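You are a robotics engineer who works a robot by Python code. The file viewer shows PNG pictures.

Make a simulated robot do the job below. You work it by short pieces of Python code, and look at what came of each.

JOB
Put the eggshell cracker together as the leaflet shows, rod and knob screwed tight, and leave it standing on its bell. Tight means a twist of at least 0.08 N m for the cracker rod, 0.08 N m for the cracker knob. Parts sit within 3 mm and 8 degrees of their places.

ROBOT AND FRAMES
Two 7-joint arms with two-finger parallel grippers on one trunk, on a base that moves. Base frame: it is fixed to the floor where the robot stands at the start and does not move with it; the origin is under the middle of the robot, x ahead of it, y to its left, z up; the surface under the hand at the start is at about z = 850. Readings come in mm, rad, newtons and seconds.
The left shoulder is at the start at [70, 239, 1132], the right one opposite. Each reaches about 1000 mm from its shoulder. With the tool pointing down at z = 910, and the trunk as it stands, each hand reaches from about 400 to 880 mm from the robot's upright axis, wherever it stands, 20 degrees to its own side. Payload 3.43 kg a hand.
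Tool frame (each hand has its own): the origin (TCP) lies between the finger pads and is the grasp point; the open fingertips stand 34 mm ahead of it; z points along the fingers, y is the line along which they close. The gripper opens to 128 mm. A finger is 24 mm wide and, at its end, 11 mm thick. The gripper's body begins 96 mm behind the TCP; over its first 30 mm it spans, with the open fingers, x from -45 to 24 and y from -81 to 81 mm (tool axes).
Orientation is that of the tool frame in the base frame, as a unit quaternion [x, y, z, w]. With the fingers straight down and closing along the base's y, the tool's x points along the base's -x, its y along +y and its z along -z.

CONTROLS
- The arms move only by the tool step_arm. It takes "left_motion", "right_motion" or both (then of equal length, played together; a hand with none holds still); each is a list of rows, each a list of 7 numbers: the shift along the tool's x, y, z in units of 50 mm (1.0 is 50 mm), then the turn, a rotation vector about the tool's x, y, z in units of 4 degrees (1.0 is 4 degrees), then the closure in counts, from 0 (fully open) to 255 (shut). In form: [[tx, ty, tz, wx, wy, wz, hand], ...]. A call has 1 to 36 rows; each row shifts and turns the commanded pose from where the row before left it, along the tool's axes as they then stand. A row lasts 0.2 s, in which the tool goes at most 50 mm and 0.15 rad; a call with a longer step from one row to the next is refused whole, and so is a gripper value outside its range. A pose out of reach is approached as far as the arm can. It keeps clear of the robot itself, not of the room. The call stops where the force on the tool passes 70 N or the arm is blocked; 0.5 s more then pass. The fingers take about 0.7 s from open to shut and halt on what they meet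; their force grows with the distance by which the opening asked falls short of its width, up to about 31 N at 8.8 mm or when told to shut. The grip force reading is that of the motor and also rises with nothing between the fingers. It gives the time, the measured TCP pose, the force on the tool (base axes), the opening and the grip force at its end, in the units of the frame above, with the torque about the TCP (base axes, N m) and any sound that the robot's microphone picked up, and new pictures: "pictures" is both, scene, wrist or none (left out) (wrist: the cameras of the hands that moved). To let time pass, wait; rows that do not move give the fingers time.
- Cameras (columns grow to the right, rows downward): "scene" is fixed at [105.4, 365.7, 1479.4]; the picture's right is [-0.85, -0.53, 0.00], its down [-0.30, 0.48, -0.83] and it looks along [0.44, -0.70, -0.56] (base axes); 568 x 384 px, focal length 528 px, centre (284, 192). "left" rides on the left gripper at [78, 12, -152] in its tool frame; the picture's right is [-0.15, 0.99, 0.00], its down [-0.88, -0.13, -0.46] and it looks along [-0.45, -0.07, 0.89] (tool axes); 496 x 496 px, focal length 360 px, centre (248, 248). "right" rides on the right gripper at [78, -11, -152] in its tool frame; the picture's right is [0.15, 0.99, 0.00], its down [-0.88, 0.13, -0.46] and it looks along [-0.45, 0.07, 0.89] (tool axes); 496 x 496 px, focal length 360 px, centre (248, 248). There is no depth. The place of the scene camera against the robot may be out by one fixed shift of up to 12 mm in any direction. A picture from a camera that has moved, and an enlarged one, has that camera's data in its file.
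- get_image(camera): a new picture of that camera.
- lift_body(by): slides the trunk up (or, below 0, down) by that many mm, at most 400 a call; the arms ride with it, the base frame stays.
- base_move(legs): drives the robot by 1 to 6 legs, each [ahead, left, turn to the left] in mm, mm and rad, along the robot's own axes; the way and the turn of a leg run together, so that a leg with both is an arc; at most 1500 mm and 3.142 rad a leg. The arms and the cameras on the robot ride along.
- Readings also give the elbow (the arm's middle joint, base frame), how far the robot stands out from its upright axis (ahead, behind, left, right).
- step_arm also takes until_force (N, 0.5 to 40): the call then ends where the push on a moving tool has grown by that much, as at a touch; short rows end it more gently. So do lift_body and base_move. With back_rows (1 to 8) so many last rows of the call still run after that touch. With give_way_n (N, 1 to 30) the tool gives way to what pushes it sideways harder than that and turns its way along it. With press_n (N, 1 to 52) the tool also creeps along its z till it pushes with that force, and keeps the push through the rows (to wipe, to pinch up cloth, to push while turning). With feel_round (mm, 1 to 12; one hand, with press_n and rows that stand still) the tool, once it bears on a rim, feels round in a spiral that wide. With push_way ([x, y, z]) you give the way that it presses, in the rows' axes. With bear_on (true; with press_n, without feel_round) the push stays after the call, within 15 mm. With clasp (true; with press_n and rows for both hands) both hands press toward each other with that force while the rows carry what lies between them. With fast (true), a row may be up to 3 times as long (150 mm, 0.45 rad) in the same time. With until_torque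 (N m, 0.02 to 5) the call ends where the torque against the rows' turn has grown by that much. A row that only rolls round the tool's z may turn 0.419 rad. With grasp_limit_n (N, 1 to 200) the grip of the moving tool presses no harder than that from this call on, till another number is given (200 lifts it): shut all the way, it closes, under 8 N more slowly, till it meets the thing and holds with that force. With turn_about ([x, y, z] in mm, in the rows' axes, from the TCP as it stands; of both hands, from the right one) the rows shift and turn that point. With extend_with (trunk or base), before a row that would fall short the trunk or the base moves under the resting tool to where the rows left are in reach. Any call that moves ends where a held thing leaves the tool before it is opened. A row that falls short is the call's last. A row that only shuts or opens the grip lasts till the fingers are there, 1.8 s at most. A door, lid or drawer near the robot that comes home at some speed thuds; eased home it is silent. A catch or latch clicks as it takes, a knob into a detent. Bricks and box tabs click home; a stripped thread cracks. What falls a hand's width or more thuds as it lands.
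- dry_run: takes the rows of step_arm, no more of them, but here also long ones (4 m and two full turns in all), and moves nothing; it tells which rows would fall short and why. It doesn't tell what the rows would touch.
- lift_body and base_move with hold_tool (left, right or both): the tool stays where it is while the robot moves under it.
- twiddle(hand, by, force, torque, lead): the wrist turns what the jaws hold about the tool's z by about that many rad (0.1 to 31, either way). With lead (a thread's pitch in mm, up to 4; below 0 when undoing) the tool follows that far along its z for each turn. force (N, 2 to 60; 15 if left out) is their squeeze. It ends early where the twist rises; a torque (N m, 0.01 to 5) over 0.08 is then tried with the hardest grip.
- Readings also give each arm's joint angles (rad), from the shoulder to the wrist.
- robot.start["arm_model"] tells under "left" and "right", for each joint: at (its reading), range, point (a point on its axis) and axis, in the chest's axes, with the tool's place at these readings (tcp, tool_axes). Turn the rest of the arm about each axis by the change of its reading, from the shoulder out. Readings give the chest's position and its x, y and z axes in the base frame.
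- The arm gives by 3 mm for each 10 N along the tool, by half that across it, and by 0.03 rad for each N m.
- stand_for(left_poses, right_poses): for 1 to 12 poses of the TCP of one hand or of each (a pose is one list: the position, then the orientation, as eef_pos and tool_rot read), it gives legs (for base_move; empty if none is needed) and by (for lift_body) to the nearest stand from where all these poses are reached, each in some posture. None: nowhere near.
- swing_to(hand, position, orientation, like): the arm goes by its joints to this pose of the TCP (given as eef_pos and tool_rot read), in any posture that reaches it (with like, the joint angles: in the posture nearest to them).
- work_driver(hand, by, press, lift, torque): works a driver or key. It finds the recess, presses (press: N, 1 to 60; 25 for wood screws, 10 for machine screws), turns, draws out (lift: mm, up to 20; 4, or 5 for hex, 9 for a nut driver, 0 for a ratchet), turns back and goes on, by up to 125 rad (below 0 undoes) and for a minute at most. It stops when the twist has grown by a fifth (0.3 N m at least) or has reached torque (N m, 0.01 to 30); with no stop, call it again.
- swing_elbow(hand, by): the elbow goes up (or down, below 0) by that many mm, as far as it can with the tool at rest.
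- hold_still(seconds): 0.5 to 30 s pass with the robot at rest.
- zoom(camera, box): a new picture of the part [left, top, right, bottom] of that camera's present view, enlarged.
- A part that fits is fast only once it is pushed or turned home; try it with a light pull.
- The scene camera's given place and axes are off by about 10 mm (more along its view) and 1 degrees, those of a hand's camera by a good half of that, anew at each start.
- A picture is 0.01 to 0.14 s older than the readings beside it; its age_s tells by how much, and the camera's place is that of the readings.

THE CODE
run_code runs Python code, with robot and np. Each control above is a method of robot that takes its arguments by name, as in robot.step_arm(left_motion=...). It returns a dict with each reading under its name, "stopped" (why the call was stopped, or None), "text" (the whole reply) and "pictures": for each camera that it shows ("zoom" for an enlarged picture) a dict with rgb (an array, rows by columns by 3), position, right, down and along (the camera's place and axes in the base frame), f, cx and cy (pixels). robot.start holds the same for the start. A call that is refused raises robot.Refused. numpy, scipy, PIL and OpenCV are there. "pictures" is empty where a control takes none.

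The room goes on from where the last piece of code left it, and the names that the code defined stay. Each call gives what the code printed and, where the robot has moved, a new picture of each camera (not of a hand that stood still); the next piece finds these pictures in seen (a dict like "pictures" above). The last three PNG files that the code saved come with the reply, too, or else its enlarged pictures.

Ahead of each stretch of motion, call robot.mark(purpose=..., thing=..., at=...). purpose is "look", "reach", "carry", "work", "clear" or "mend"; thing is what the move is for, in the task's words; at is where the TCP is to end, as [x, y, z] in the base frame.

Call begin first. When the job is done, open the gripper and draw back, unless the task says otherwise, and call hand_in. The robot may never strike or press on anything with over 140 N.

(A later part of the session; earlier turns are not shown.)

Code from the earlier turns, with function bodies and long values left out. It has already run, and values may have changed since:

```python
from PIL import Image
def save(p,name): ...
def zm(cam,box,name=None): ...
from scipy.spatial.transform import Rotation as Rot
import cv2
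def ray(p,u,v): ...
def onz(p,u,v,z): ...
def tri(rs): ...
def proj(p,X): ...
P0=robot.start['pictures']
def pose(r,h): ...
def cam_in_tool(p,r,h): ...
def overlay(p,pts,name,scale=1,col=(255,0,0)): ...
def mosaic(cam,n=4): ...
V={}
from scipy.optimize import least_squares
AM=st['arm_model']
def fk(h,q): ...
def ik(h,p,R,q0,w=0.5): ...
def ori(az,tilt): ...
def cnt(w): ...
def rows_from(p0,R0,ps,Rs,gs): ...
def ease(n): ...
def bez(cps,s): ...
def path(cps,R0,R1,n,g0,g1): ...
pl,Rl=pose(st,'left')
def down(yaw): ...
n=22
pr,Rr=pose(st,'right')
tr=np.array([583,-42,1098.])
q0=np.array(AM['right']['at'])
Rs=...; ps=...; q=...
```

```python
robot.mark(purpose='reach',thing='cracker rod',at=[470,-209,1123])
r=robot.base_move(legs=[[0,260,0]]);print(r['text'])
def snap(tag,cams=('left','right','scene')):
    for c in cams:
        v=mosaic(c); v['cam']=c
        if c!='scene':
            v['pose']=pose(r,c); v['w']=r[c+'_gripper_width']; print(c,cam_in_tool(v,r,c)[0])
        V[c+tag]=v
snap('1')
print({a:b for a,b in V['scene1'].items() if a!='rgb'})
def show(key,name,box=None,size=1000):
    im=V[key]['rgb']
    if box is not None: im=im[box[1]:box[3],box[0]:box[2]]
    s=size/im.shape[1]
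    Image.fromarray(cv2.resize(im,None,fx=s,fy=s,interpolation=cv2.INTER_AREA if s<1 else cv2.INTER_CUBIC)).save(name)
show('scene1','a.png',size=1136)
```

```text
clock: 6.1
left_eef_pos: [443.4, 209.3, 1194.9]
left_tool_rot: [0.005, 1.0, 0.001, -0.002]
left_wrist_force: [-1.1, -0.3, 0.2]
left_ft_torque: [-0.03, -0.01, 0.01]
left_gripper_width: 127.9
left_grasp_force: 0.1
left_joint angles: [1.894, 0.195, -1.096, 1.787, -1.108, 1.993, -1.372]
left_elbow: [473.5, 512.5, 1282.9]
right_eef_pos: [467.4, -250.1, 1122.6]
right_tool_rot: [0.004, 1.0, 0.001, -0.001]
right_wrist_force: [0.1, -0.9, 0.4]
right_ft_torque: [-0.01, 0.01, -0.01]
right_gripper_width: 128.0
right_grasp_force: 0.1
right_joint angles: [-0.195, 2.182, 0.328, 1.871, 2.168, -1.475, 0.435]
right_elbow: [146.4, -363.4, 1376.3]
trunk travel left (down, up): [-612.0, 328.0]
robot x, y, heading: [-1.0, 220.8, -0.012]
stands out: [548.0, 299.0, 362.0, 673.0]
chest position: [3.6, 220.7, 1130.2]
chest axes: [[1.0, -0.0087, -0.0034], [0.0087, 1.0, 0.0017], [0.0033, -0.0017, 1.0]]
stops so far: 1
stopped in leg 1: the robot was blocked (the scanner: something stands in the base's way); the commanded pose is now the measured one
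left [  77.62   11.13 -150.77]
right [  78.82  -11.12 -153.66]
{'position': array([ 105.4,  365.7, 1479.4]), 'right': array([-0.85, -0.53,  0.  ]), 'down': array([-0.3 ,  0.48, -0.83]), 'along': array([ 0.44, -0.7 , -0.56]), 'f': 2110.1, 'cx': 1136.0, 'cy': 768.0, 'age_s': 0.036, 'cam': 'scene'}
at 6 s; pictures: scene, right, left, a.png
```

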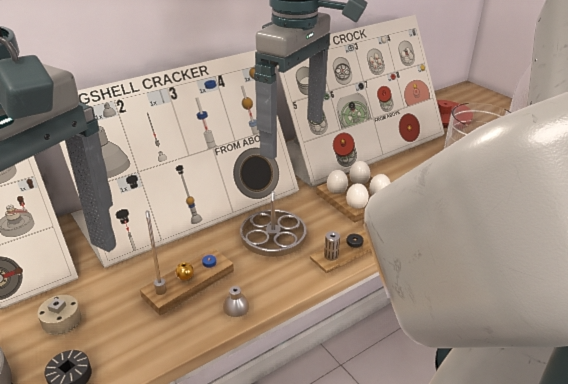

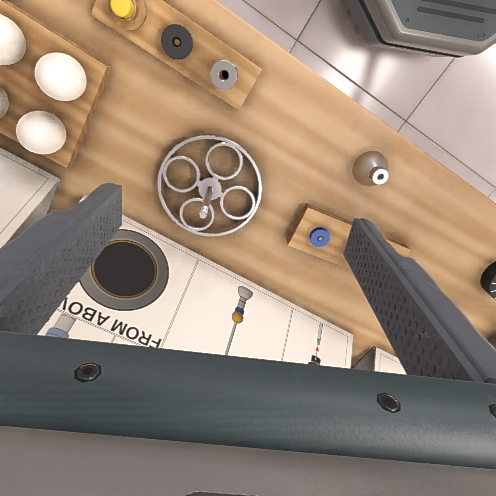

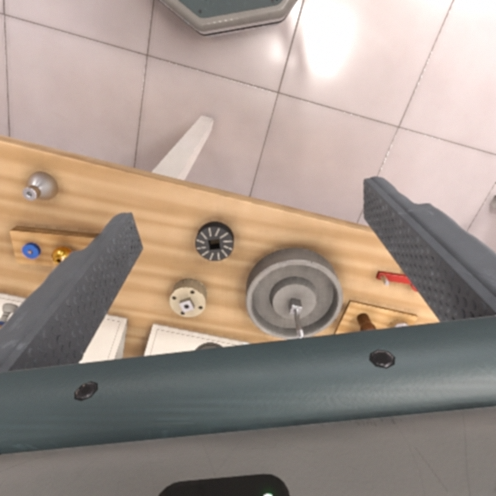

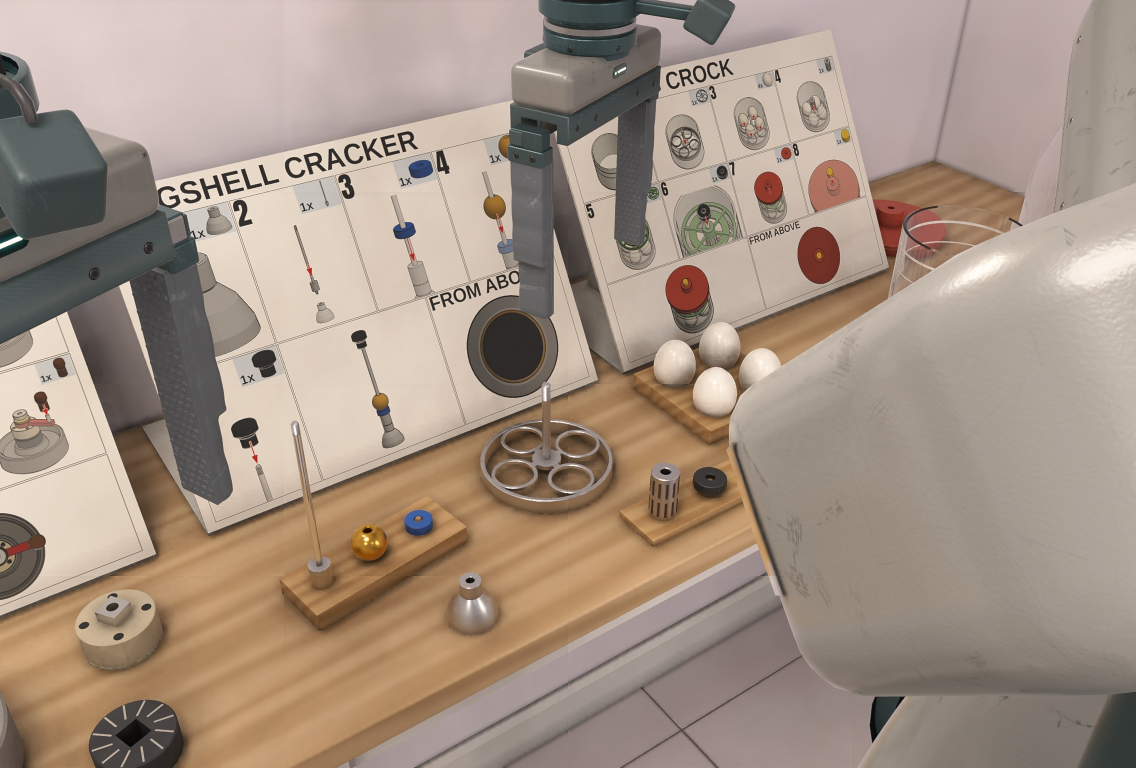

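```python
np.set_printoptions(precision=4)
for k_ in ['left0','left1','right0','right1']:
    v=V[k_];print(k_,v['position'],v['right'],v['down'],v['along'])
print(np.linalg.norm(V['left0']['position']-V['right0']['position']),np.linalg.norm(V['left1']['position']-V['right1']['position']))
np.set_printoptions(precision=2)
pl,Rl=pose(r,'left');pr,Rr=pose(r,'right')
for tgt in ([583,-42,1098],[583,-42,1015]):
    print(robot.dry_run(right_motion=rows_from(pr,Rr,*path([pr,tgt],Rr,down(35),12,0,cnt(32))))['text'])
zm('scene',[110,90,190,170],'a.png')
show('right1','b.png',[400,0,1900,1500],1500)
show('left1','c.png',[0,500,1000,1500],1000)
```

```text
left0 [ 365.4    1.  1346.3] [0.1446 0.9894 0.0019] [ 0.8807 -0.1295  0.4556] [ 0.4511 -0.0642 -0.8902]
left1 [ 366.5  220.9 1346. ] [0.154 0.988 0.   ] [ 0.8808 -0.1373  0.4533] [ 0.448  -0.0698 -0.8913]
right0 [ 391.3 -479.4 1274.8] [-0.1465  0.9892  0.0004] [0.8808 0.1302 0.4551] [ 0.4501  0.067  -0.8904]
right1 [ 388.8 -260.9 1276.4] [-0.1384  0.9903  0.0027] [0.8833 0.1222 0.4527] [ 0.448   0.065  -0.8917]
486.38176363839955 487.3116969661204
every row is in reach
every row is in reach
at 6 s; pictures: scene, a.png, b.png, c.png
```

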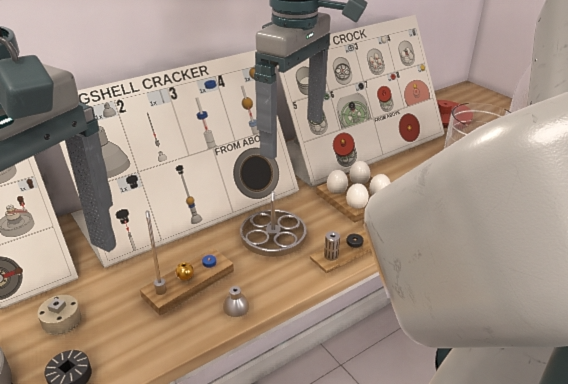

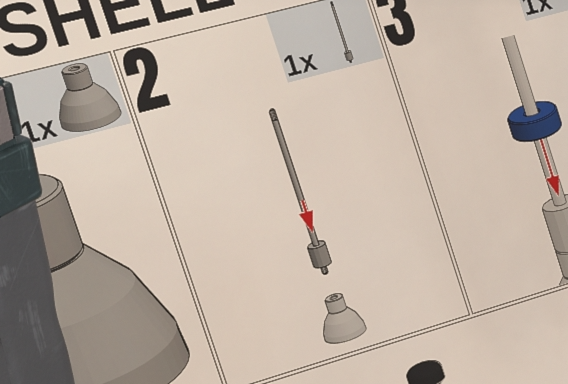

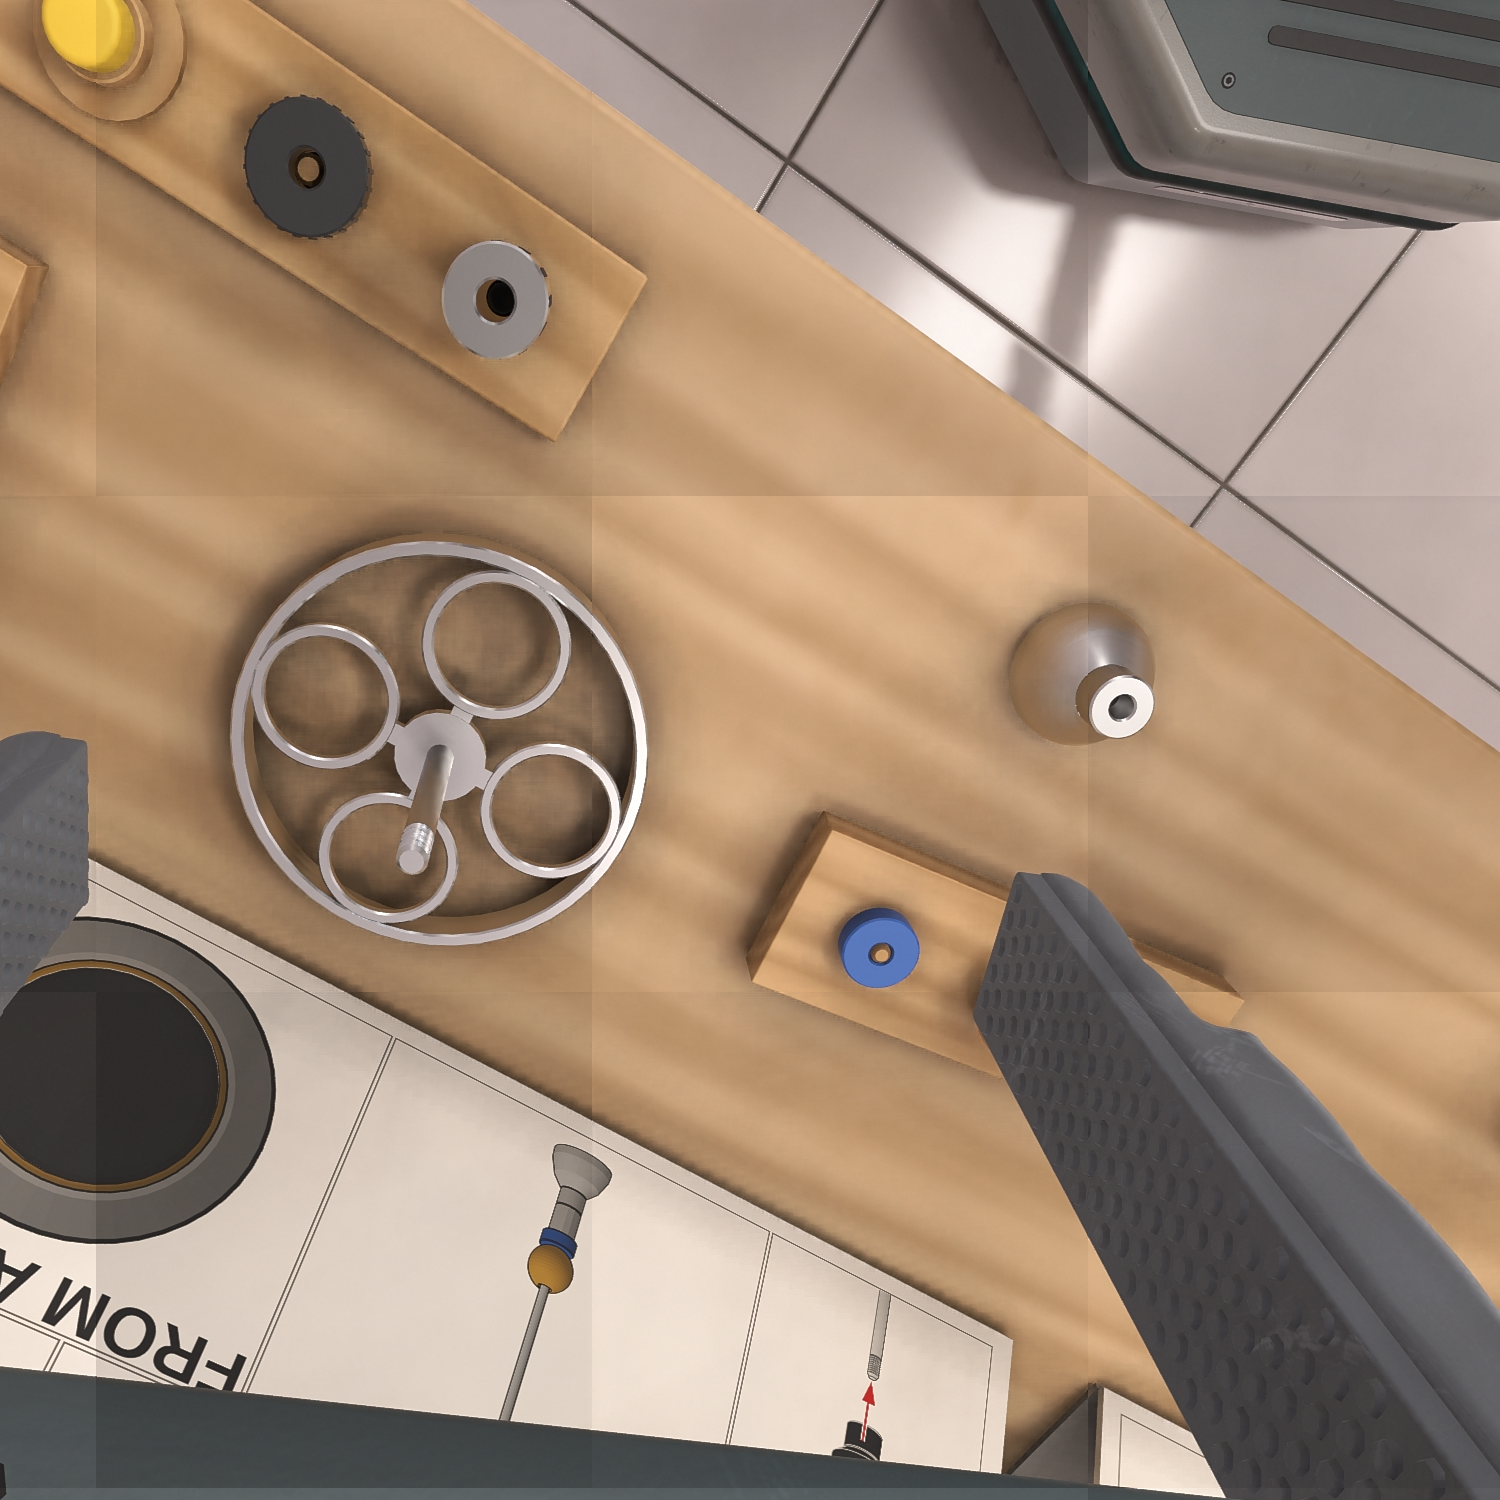

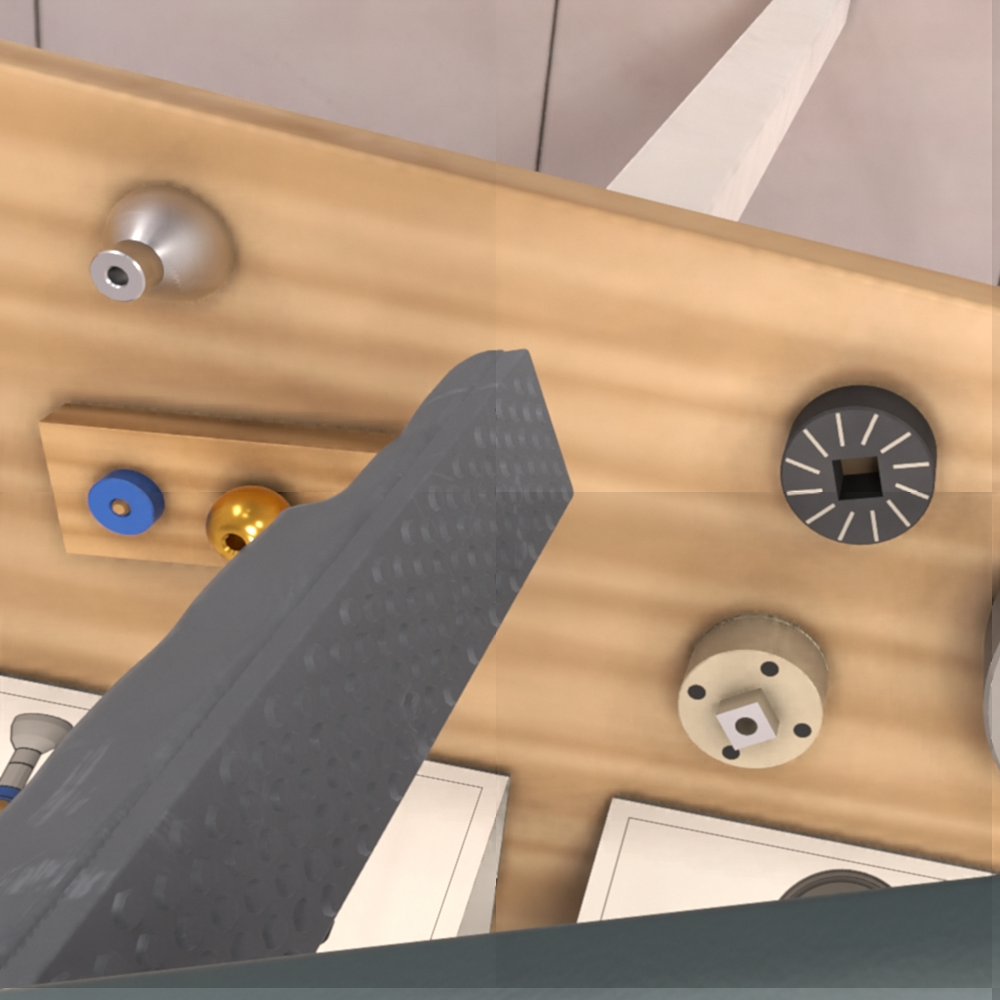

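```python
cmd={'left':(pl.copy(),Rl),'right':(pr.copy(),Rr)};grip={'left':0,'right':0}
LOG=[]
def go(plans,dry=True,**kw):
    global r
    a={h+'_motion':rows_from(*cmd[h],*pl_) for h,pl_ in plans.items()}
    if dry:
        d=robot.dry_run(**a)
        if 'short' in d['text']: print('DRY',d['text']); return None
    r=robot.step_arm(**a,**kw)
    for h,(ps,Rs,gs) in plans.items():
        cmd[h]=(np.array(ps[-1],float),Rs[-1]);grip[h]=gs[-1]
    rep();LOG.append((dict(cmd),{k:v for k,v in r.items() if k!='pictures'}))
    return r
def rep():
    for h in ('left','right'):
        p,R=pose(r,h)
        print(h,p,'err',p-cmd[h][0],np.degrees((R*cmd[h][1].inv()).as_rotvec()),'F',r[h+'_wrist_force'],'T',r[h+'_ft_torque'],'w',r[h+'_gripper_width'],'g',r[h+'_grasp_force'],'q',r[h+'_joint angles'],'el',r[h+'_elbow'])
    print([l for l in r['text'].split('\n') if not l.startswith(('left_','right_','chest ax','stands','robot x'))])
RL=ori(-85,25); zl=RL.apply([0,0,1])
tl=np.array([472,-87,886])-zl*np.array([20,20,0])-zl*50+[0,0,8]
tr=np.array([583,-42,1095.]);n=20
robot.mark(purpose='reach',thing='cracker bell (left hand) and cracker rod (right hand)',at=tr.tolist())
go({'left':path([pl,tl-zl*90+[0,0,30],tl],Rl,RL,n,0,cnt(72)),'right':path([pr,[560,-85,1125],tr],Rr,down(35),n,0,cnt(32))})
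snap('2')
show('right2','a.png',[300,100,1800,1500],1500)
show('left2','b.png',[300,100,1800,1500],1500)
```

```text
Traceback (most recent call last):
  File "code14", line 24, in <module>
    go({'left':path([pl,tl-zl*90+[0,0,30],tl],Rl,RL,n,0,cnt(72)),'right':path([pr,[560,-85,1125],tr],Rr,down(35),n,0,cnt(32))})
    ~~^^^^^^^^^^^^^^^^^^^^^^^^^^^^^^^^^^^^^^^^^^^^^^^^^^^^^^^^^^^^^^^^^^^^^^^^^^^^^^^^^^^^^^^^^^^^^^^^^^^^^^^^^^^^^^^^^^^^^^^^^
  File "code14", line 10, in go
    r=robot.step_arm(**a,**kw)
Refused: row 9 steps farther than a row can; nothing moved
at 6 s; pictures: scene
```

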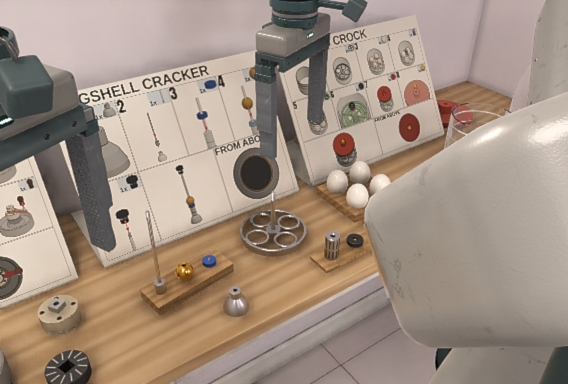

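```python
n=24
go({'left':path([pl,tl-zl*90+[0,0,30],tl],Rl,RL,n,0,cnt(72)),'right':path([pr,[560,-85,1125],tr],Rr,down(35),n,0,cnt(32))})
snap('2')
show('right2','a.png',[300,100,1800,1500],1500)
show('left2','b.png',[300,100,1800,1500],1500)
```

```text
left [466.  -23.6 914.9] err [-0.47  0.2  -0.23] [ 0.28 -0.18 -0.17] F [-0.4, 0.1, 0.0] T [0.0, 0.02, 0.01] w 72.8 g 0.1 q [1.1, 0.223, -1.377, 2.007, -2.257, 0.724, 0.305] el [456.8, 519.6, 942.6]
right [ 582.   -41.9 1094.9] err [-1.   0.1 -0.1] [-0.25  0.04  0.02] F [0.5, 0.1, -0.3] T [0.0, 0.02, -0.03] w 30.9 g 0.1 q [-0.759, 2.484, 0.906, 1.74, 2.159, -1.401, 0.195] el [324.7, -263.2, 1374.7]
['clock: 12.4', "left joints allow a turn about the tool's z of: [4.189, -3.142]", "right joints allow a turn about the tool's z of: [2.793, -3.316]", 'trunk travel left (down, up): [-612.0, 328.0]', 'chest position: [5.7, 219.9, 1131.5]', 'stops so far: 1']
left [  77.04   10.57 -153.14]
right [  78.79   -9.96 -153.92]
at 12 s; pictures: scene, right, left, a.png, b.png
```

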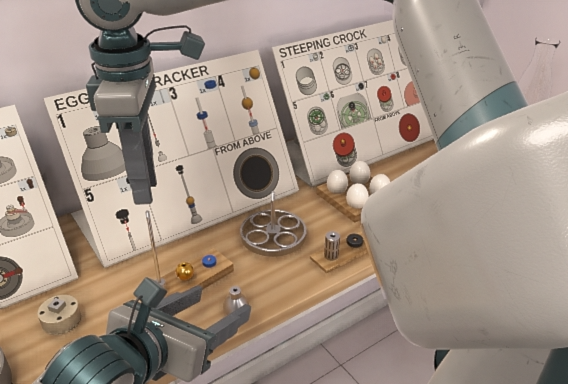

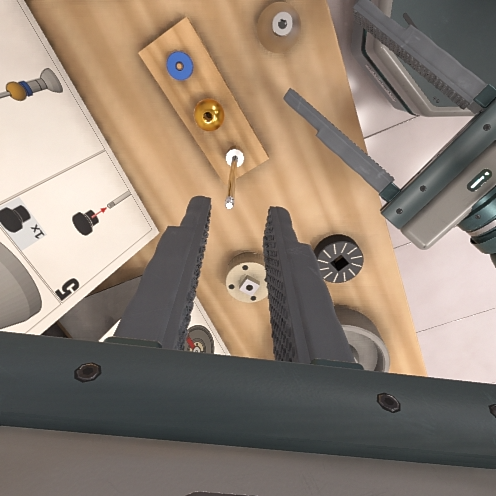

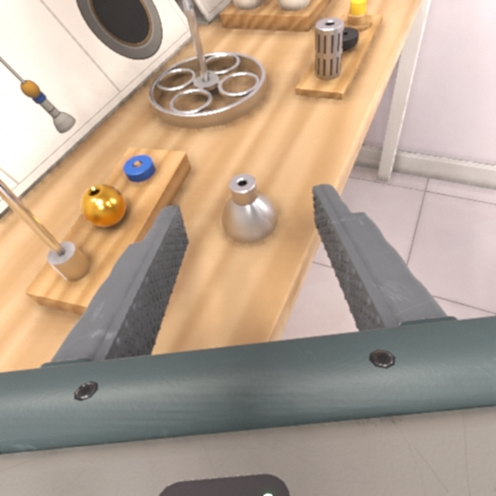

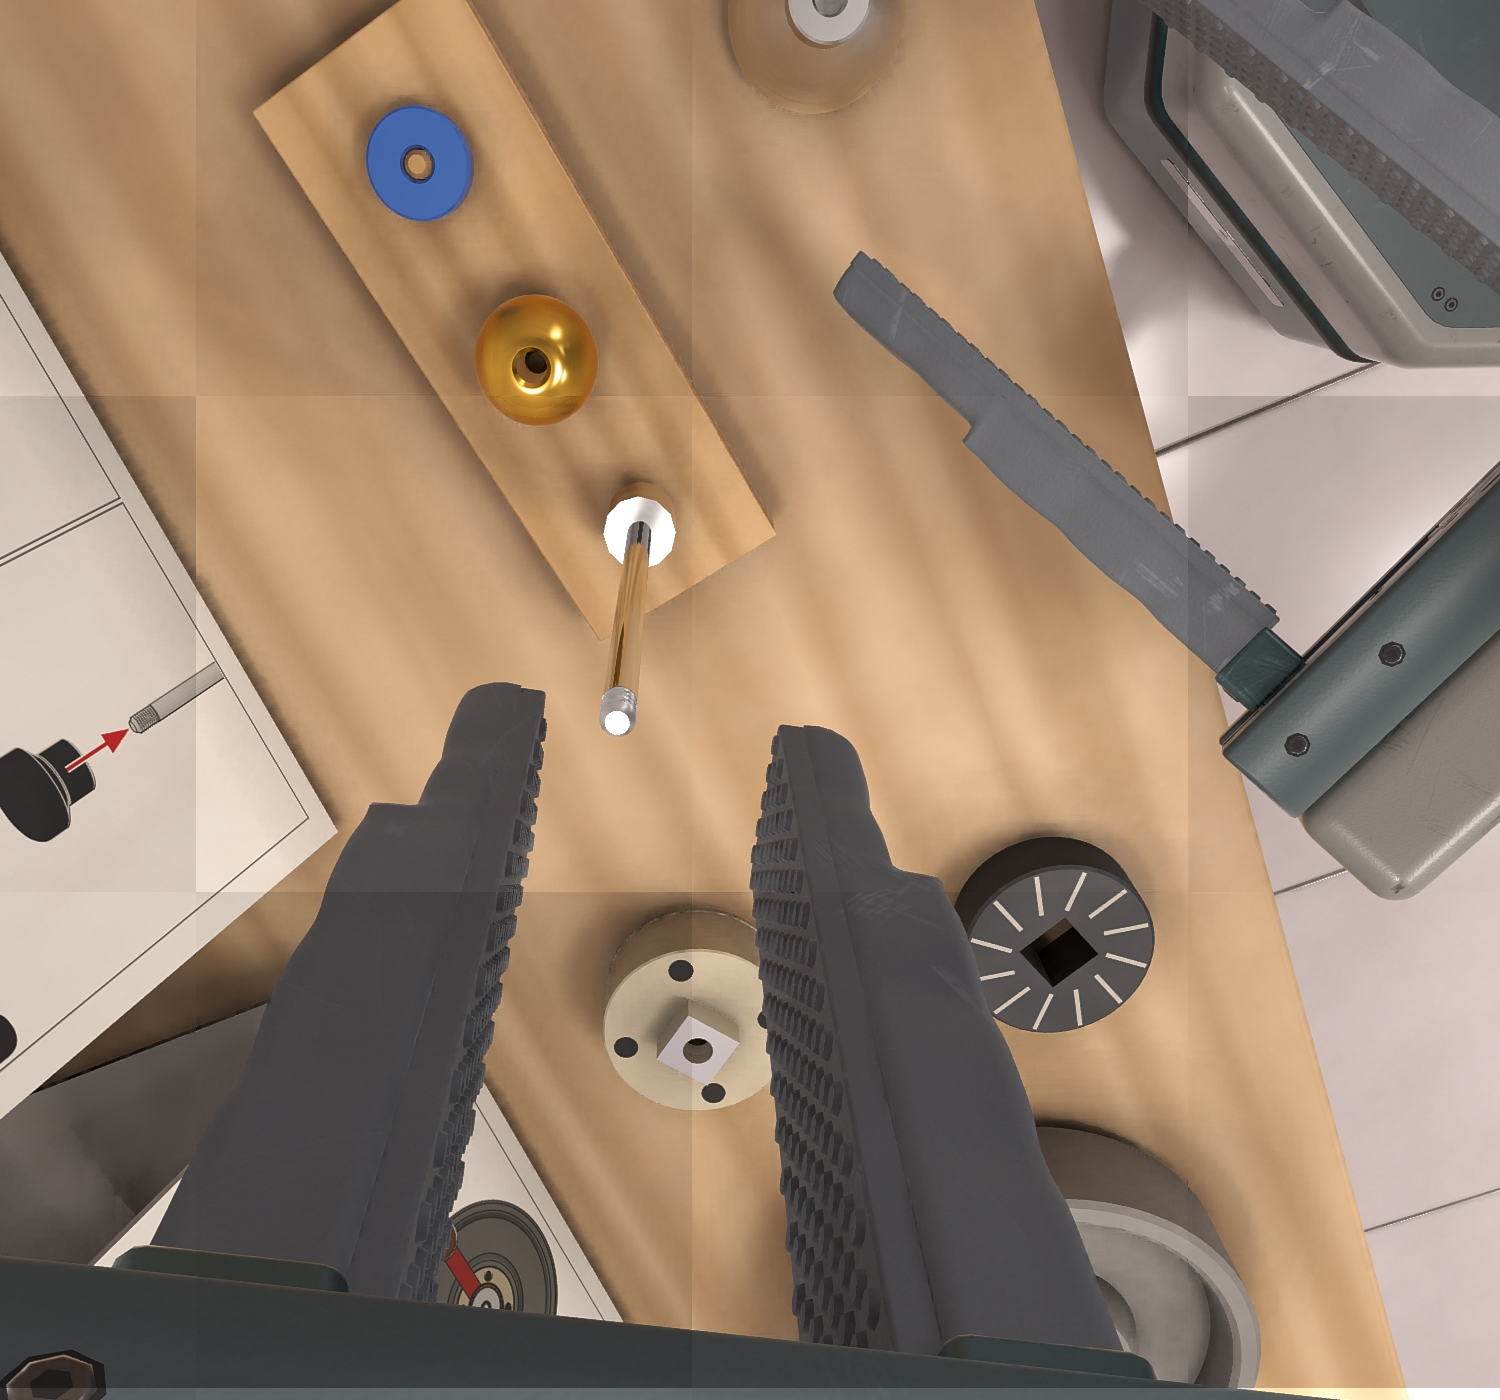

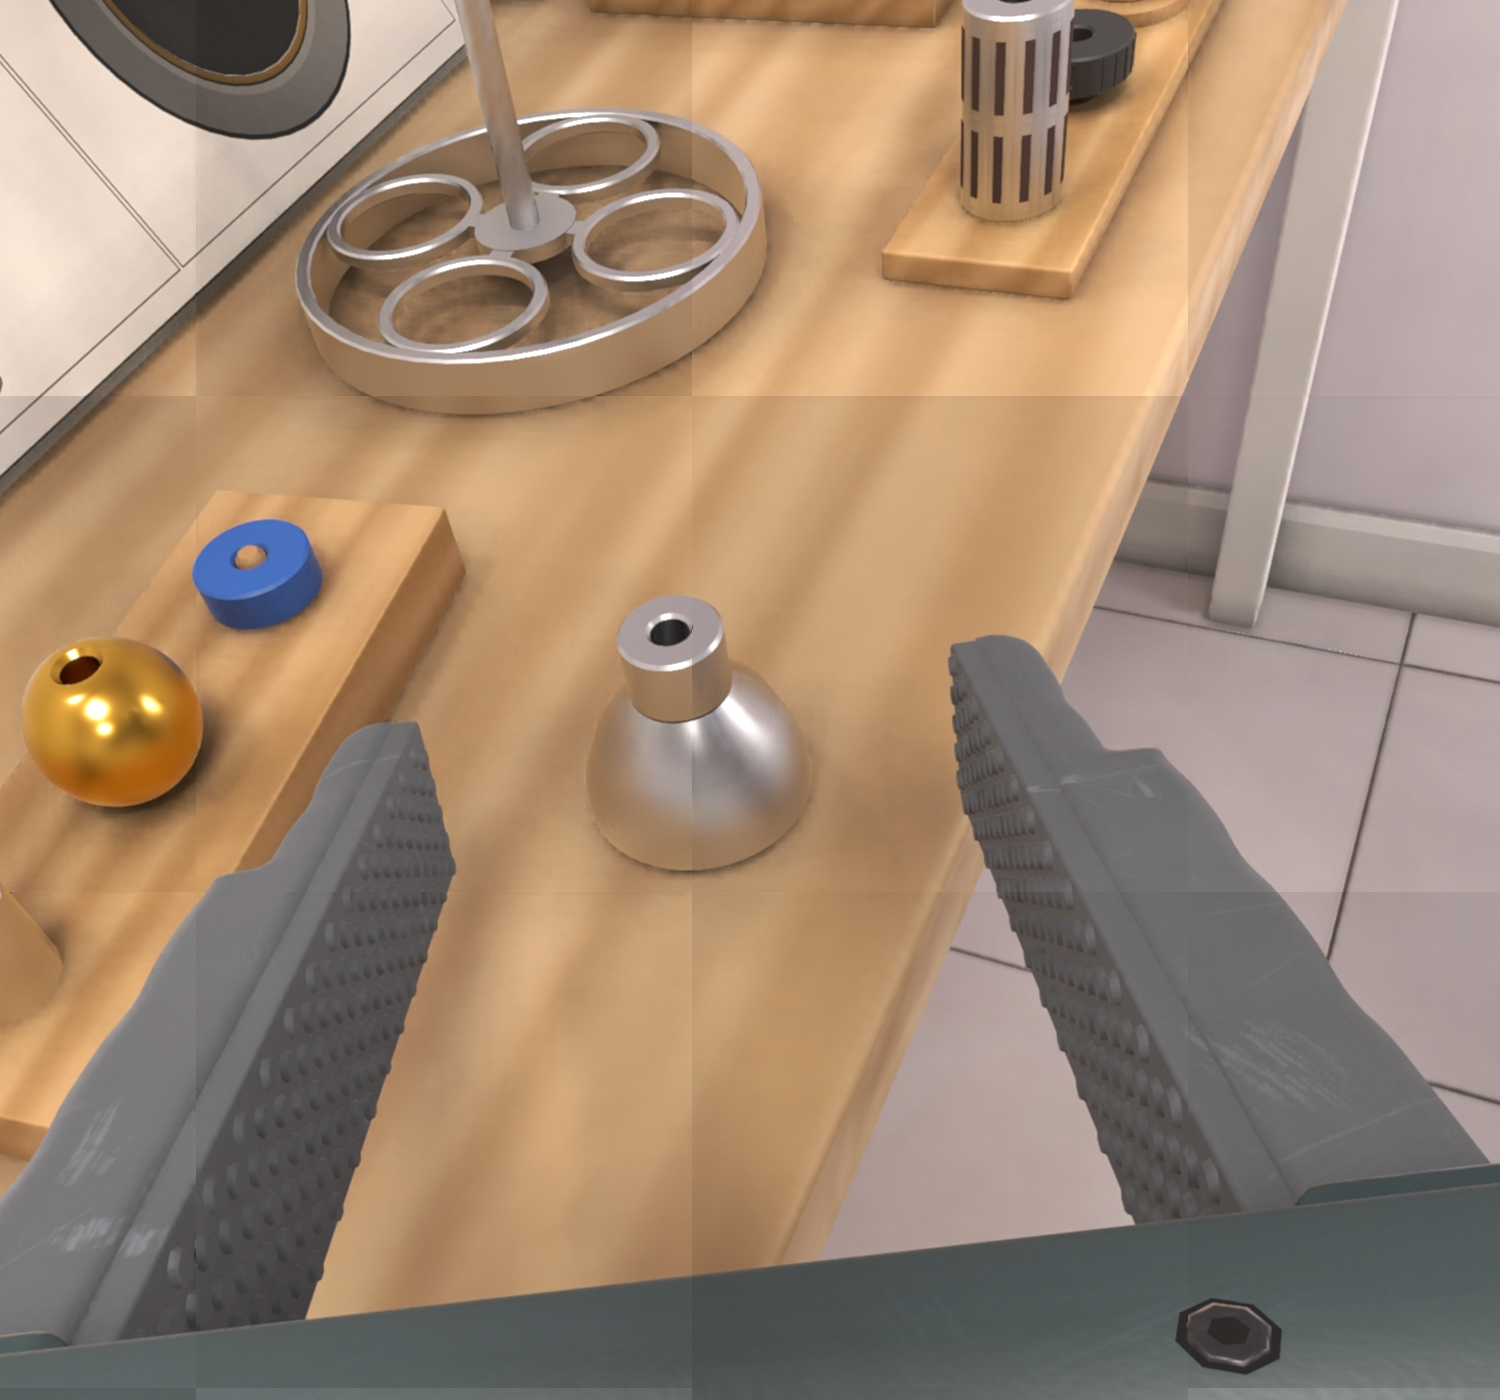

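```python
OBS={};FING={}
def add(key,d,off=(0,0),s=1.,D=None):
    D=OBS if D is None else D
    D.setdefault(key,{}).update({n:np.array(u,float)*s+off for n,u in d.items()})
k=1984/1932
add('left0',dict(bell=(732.5,657),peg=(670,899),ball=(799,932),rod=(917,1158),collar=(929,936.5),cyl=(88,512),post=(170,936),beige=(1262,1126),A=(595,811),B=(596,945),C=(998,852),D=(982,983),LF1=(956,1191),LF2=(726,1141)),s=k)
add('right0',dict(peg=(1894,1008),cyl=(1739,420),post=(1620,937),disc=(1527,289),A=(1848,892),B=(1754,1033),LF4=(1035,869)),s=k)
add('right1',dict(bell=(1122,707),peg=(881.5,954),cyl=(495,301),post=(411,860),disc=(307,167),A=(833,828),B=(754,981),C=(1244,997),LF1=(993,1346),LF2=(771,1234),LF3=(394,1039)),off=(400,0))
add('left1',dict(bell=(117,275),peg=(119,508),ball=(233,542),beige=(746,726),A=(40,422),B=(67,552),LF1=(485,786)),off=(0,500))
add('right2',dict(peg=(416.5,163),ball=(531,368),rod=(617,722),collar=(639.5,532),beige=(698,1051),B=(254,113),C=(775,535),D=(600,640),LF1=(308,817),LF2=(121,500),bell=(829,-2)),off=(300,100))
add('left2',dict(bell=(670,631),peg=(250,552),ball=(77,667),A=(443,508),B=(217,491),LF3=(181,268),disc=(1081,34),cyl=(1017,-3)),off=(300,100))
add('scene1',dict(bell=(470,579),peg=(418,518),ball=(367,529),rod=(295,423),beige=(112,606),cyl=(665,470),disc=(710,477),post=(546,384),A=(467,529),B=(429,497),C=(316,613),D=(279,578),LF1=(215,520),LF2=(326,481),LF3=(464,425),LF4=(587,376)),s=2)
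add('right0',{(1,-1):(487.5,741),(-1,-1):(488.2,903.6),(1,1):(1415.9,872.3),(-1,1):(1373,1015.5)},D=FING)
add('right2',{(1,-1):(545,691),(1,1):(779,725)},off=(300,100),D=FING)
add('left0',{(1,-1):(513,827),(-1,-1):(559,967),(1,1):(1417,697),(-1,1):(1416,858)},s=k,D=FING)
add('left2',{(1,-1):(416,722),(-1,-1):(456,870),(1,1):(951,643),(-1,1):(958,795)},off=(300,100),D=FING)
NOM={'left':(np.array([77.7,11.5,-152.3]),None),'right':(np.array([78.2,-11.2,-152.4]),None)}
def camR(v): return Rot.from_matrix(np.array([v['right'],v['down'],v['along']]).T)
for h in NOM: NOM[h]=(NOM[h][0],Rot.concatenate([v['pose'][1].inv()*camR(v) for v in V.values() if v['cam']==h]).mean())
def tool_meas(v):
    h=v['cam'];R2=camR(v)*NOM[h][1].inv();t2=v['position']-R2.apply(NOM[h][0])
    return (t2+v['pose'][0])/2,Rot.concatenate([R2,v['pose'][1]]).mean()
def mk(v,pos,R):
    M=R.as_matrix();return dict(v,position=pos,right=M[:,0],down=M[:,1],along=M[:,2])
def BA(verbose=True):
    global C,PT,TOOL,MOUNT
    keys=list(OBS);names=sorted({n for k in keys for n in OBS[k] if sum(n in OBS[j] for j in keys)>1})
    hk=[k for k in keys if V[k]['cam']!='scene'];TM={k:tool_meas(V[k]) for k in hk}
    X0=np.array([tri([ray(V[k],*OBS[k][n]) for k in keys if n in OBS[k]])[0] for n in names])
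    def unpack(x):
        M={h:(NOM[h][0]+x[i*6:i*6+3],NOM[h][1]*Rot.from_rotvec(x[i*6+3:i*6+6]/1000)) for i,h in enumerate(('left','right'))}
        c={};T={}
        for i,k in enumerate(hk):
            d=x[21+6*i:27+6*i];t=TM[k][0]+d[:3];R=Rot.from_rotvec(d[3:]/1000)*TM[k][1];m=M[V[k]['cam']]
            c[k]=mk(V[k],t+R.apply(m[0]),R*m[1]);T[k]=(t,R)
        for k in keys:
            if k not in hk: c[k]=mk(V[k],V[k]['position']+x[12:15],camR(V[k])*Rot.from_rotvec(x[15:18]/1000))
        return M,c,T,dict(zip(names,x[21+6*len(hk):].reshape(-1,3)))
    def f(x,lab=None):
        M,c,T,P=unpack(x);res=[]
        for k in keys:
            for n,u in OBS[k].items():
                if n in P:
                    res.append((proj(c[k],P[n])-u)/1.2)
                    if lab is not None: lab.append((k,n,res[-1]*1.2))
        for k in FING:
            cc=mk(V[k],*M[V[k]['cam']])
            for (sx,sy),u in FING[k].items():
                res.append((proj(cc,[sx*(12+x[18]),sy*(V[k]['w']/2+x[19]),34+x[20]])-u)/2)
                if lab is not None: lab.append((k,(sx,sy),res[-1]*2))
        res+= [x[:21]/np.array([5]*3+[10]*3+[5]*3+[10]*3+[12]*3+[18]*3+[1,1,1]),x[21:21+6*len(hk)]/np.tile([.55]*3+[1.6]*3,len(hk))]
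        return np.concatenate(res)
    s=least_squares(f,np.r_[np.zeros(21+6*len(hk)),X0.ravel()],loss='soft_l1',f_scale=2)
    MOUNT,C,TOOL,PT=unpack(s.x);lab=[];f(s.x,lab)
    sd=np.sqrt(np.diag(np.linalg.inv(s.jac.T@s.jac)))
    if verbose:
        print('mount',s.x[:21]);print('sd',sd[:21]);print('rms',np.sqrt(np.mean([l[2]**2 for l in lab])))
        for l in lab:
            if np.linalg.norm(l[2])>2.5: print(l)
        for i,k in enumerate(hk): print(k,TOOL[k][0],s.x[21+6*i:27+6*i])
        for n in names: print(n,PT[n])
BA()
```

```text
Traceback (most recent call last):
  File "code16", line 63, in <module>
    BA()
    ~~^^
  File "code16", line 54, in BA
    s=least_squares(f,np.r_[np.zeros(21+6*len(hk)),X0.ravel()],loss='soft_l1',f_scale=2)
  File "code16", line 50, in f
    res.append((proj(cc,[sx*(12+x[18]),sy*(V[k]['w']/2+x[19]),34+x[20]])-u)/2)
                                           ~~~~^^^^^
KeyError: 'w'
at 12 s; pictures: none, as the robot has not moved
```

```python
V['left0']['w']=127.9;V['right0']['w']=128.0
BA()
```

```text
mount [-1.13  0.56 -4.21 -4.03 -2.65  2.67  0.2   3.45 -3.26  5.13  9.78  2.84 -1.66 13.62 -1.54  5.03 14.29  1.96 -0.21  0.92 -0.42]
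sd [0.54 0.38 0.84 2.01 1.63 1.48 0.59 0.55 0.8  2.26 2.51 1.51 2.45 2.29 2.67 3.26 2.82 2.23 0.11 0.2  0.71]
rms 1.5065953865233905
('right0', 'A', array([4.71, 0.05]))
('right1', 'A', array([-5.68,  1.16]))
('left2', 'A', array([1.06, 3.21]))
('left2', 'cyl', array([ 2.86, -1.5 ]))
('scene1', 'A', array([-1.22, -4.54]))
('scene1', 'B', array([-4.78, -2.4 ]))
('scene1', 'C', array([2.15, 2.38]))
('scene1', 'LF1', array([0.84, 3.75]))
('scene1', 'LF2', array([-7.  , -1.59]))
('left0', (-1, 1), array([ 0.02, -5.83]))
('left2', (-1, 1), array([2.66, 6.38]))
left0 [ 442.11   -9.7  1194.16] [-0.3   0.29 -0.12 -0.33  0.54 -0.05]
right0 [ 470.26 -468.2  1122.65] [ 0.23  0.22 -0.05  0.85  0.05  0.8 ]
right1 [ 467.28 -250.3  1122.86] [ 0.29 -0.31 -0.32 -0.65  0.09 -1.03]
left1 [ 443.8   209.25 1194.15] [ 0.25  0.06 -0.03  0.33 -1.01 -0.32]
right2 [ 581.27  -42.16 1096.13] [-0.1  -0.59  0.49 -0.25 -0.22  0.47]
left2 [466.13 -22.88 914.93] [-0.38  0.25  0.06 -0.54  0.34 -0.08]
A [ 528.86 -160.97  866.86]
B [ 581.46 -173.85  868.92]
C [566.74 -16.08 869.13]
D [620.37 -30.18 868.25]
LF1 [721.29 -55.75 862.32]
LF2 [ 681.13 -147.5   862.27]
LF3 [ 621.28 -285.86  861.89]
LF4 [ 561.29 -423.37  862.09]
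ball [575.57 -90.31 895.94]
beige [688.73  71.68 889.45]
bell [475.07 -92.95 889.45]
collar [587.52 -45.06 888.58]
cyl [ 398.17 -274.95  905.13]
disc [ 375.85 -325.29  873.29]
peg [ 562.4  -138.55  878.67]
post [ 522.56 -279.37  948.87]
rod [ 587.79  -45.03 1027.63]
at 12 s; pictures: none, as the robot has not moved
```

```python
def circ(c,r,z,n=48): return [np.array([c[0]+r*np.cos(a),c[1]+r*np.sin(a),z]) for a in np.linspace(0,2*np.pi,n,endpoint=False)]
def ov(key,pts,center,half,size=600):
    c=C[key];u=proj(c,center);s=size/(2*half)
    M=np.array([[s,0,-(u[0]-half)*s+0.5*s-0.5],[0,s,-(u[1]-half)*s+0.5*s-0.5]])
    im=cv2.warpAffine(c['rgb'],M,(size,size),flags=cv2.INTER_CUBIC)
    for X in pts:
        w=(proj(c,X)-u+half)*s-0.5;cv2.circle(im,(int(round(w[0])),int(round(w[1]))),1,(255,0,0),-1)
    return im
def sheet(ims,name,cols=3):
    while len(ims)%cols: ims.append(np.zeros_like(ims[0]))
    Image.fromarray(np.vstack([np.hstack(ims[i:i+cols]) for i in range(0,len(ims),cols)])).save(name)
def zat(key,u,xy): return tri([ray(C[key],*u),(np.r_[xy[:2],0.],np.array([0,0,1.]))])
print('table',zat('left2',(765,670),PT['A']),zat('scene1',(640,1260),PT['C']))
b=PT['bell'];zt=849
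bp=circ(b,9,b[2])+circ(b,3.3,b[2],16)+circ(b,9,b[2]-15)+circ(b,21,zt)
rp=circ(PT['peg'],11,877)+circ(PT['peg'],11,869)+circ(PT['peg'],3.4,877,16)+circ(PT['collar'],8,PT['collar'][2])+circ(PT['collar'],8,869)+circ(PT['ball'],14,882.5)+circ(PT['rod'],3,1025,16)
sheet([ov('left2',bp,b-[0,0,25],170,500),ov('scene1',bp,b-[0,0,25],90,500),ov('right1',bp,b-[0,0,25],100,500),ov('left2',rp,PT['ball'],330,500),ov('scene1',rp,PT['ball'],150,500),ov('right2',rp,PT['ball']+[0,15,0],330,500)],'a.png')
# knob from the start view
C['scene0']=dict(C['scene1'],rgb=V['scene0']['rgb'])
kb=onz(C['scene0'],(380+275/568*95)*4,(177.5+(226-192)/568*95)*4,zt);print(kb)
sheet([ov('scene0',circ(kb,8,zt,24)+circ(kb,13,zt+22,24)+circ(kb,13,zt+13,24),kb+[0,0,10],50,500)],'b.png',1)
```

```text
table (array([ 528.78, -161.  ,  850.78]), [0.08741277246967866, 0.08741277246970634]) (array([566.72, -16.11, 851.5 ]), [0.029629337168669556, 0.029629337168628297])
[ 335.44 -609.62  849.  ]
at 12 s; pictures: a.png, b.png
```

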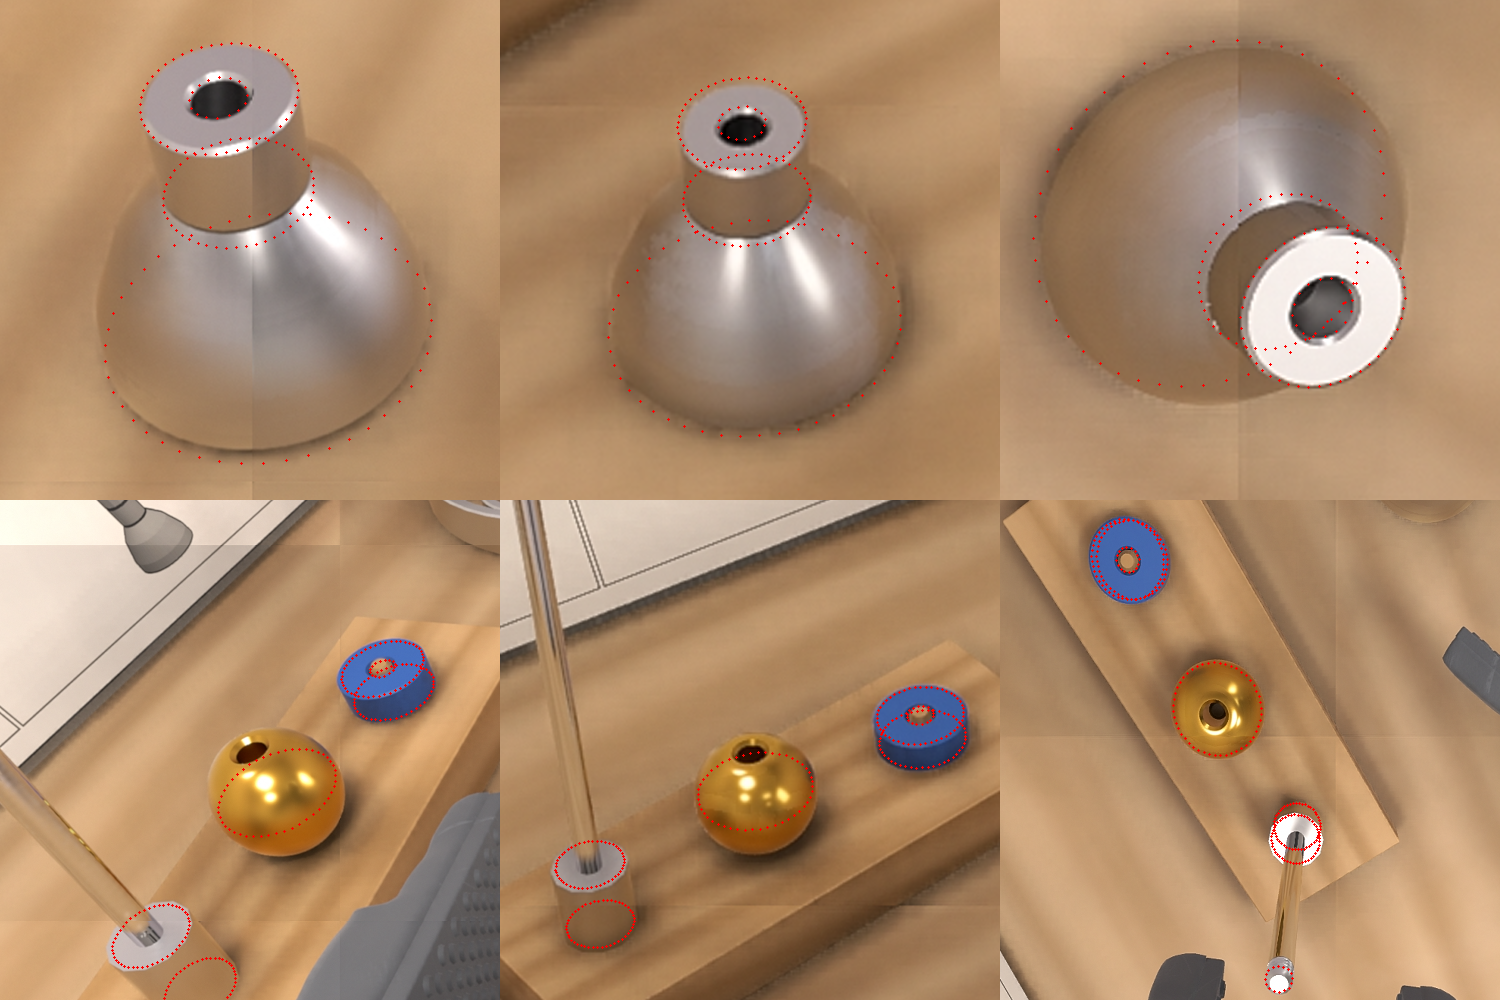

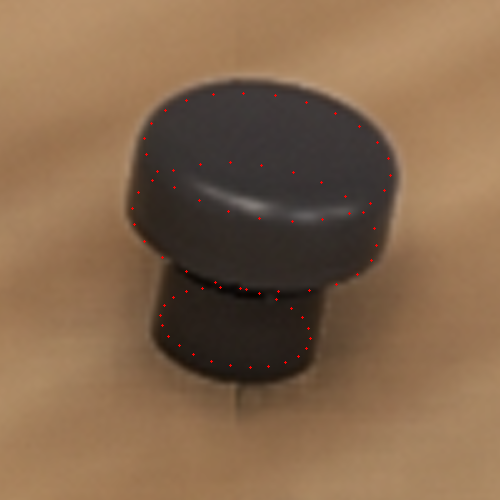

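```python
for h in ('left','right'):
    print(np.degrees((TOOL[h+'2'][1]*cmd[h][1].inv()).as_rotvec()));cmd[h]=TOOL[h+'2']
hz=zl*[1,1,0]/np.linalg.norm(zl[:2])
tl=np.r_[PT['bell'][:2],879.5]-hz*18.5
tr=np.r_[PT['rod'][:2],1013.]
n=9
robot.mark(purpose='reach',thing='cracker bell (left hand) and cracker rod (right hand)',at=tr.tolist())
go({'left':path([cmd['left'][0],tl-zl*30+[0,0,4],tl],cmd['left'][1],RL,n,None,cnt(56)),'right':path([cmd['right'][0],tr+[0,0,65],tr],cmd['right'][1],down(35),n,None,cnt(20))})
snap('3',('left','right'))
for h in ('left','right'):
    t,R=tool_meas(V[h+'3']);C[h+'3']=mk(V[h+'3'],t+R.apply(MOUNT[h][0]),R*MOUNT[h][1])
def patches(key,names,name,half=30,size=240,cols=5):
    ims=[];G={}
    for n in names:
        u=proj(C[key],PT[n])
        if min(u)<5 or u[0]>C[key]['rgb'].shape[1]-5 or u[1]>1450: continue
        im=ov(key,[],PT[n],half,size);cv2.drawMarker(im,(size//2,size//2),(255,0,0),cv2.MARKER_CROSS,9,1);cv2.putText(im,n,(3,15),0,0.5,(0,255,0),1);ims.append(im);G[n]=(u,len(ims)-1)
    sheet(ims,name,cols);PG[key]=(G,half,size,cols)
PG={}
def addp(key,d):
    G,half,size,cols=PG[key]
    for n,w in d.items():
        u,i=G[n];OBS.setdefault(key,{})[n]=u+(np.array(w,float)-[(i%cols+.5)*size,(i//cols+.5)*size])*2*half/size
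patches('left3',['bell','peg','ball','A','B','LF3','collar'],'a.png');patches('right3',['peg','ball','collar','rod','beige','LF1','LF2','C','B'],'b.png')
```

```text
[ 0.22 -0.21 -0.19]
[-0.27  0.04  0.04]
left [473.3 -73.3 879.4] err [-0.16  1.22 -0.1 ] [-0.39  0.26  0.11] F [0.4, 0.1, 0.4] T [-0.01, 0.02, -0.01] w 55.8 g 0.1 q [1.056, 0.115, -1.415, 1.854, -2.306, 0.665, 0.278] el [450.6, 472.6, 924.6]
right [ 588.2  -43.5 1014. ] err [0.41 1.53 1.  ] [ 0.03 -0.11  0.02] F [1.2, 0.2, -0.3] T [0.01, 0.0, -0.03] w 20.3 g 0.0 q [-0.86, 2.471, 0.846, 1.812, 2.058, -1.246, 0.241] el [347.8, -264.8, 1343.7]
['clock: 14.7', "left joints allow a turn about the tool's z of: [4.189, -2.443]", "right joints allow a turn about the tool's z of: [2.793, -3.316]", 'trunk travel left (down, up): [-612.0, 328.0]', 'chest position: [5.9, 219.6, 1131.8]', 'stops so far: 1']
left [  79.84   10.43 -151.56]
right [  78.58  -11.74 -152.04]
at 15 s; pictures: scene, right, left, a.png, b.png
```

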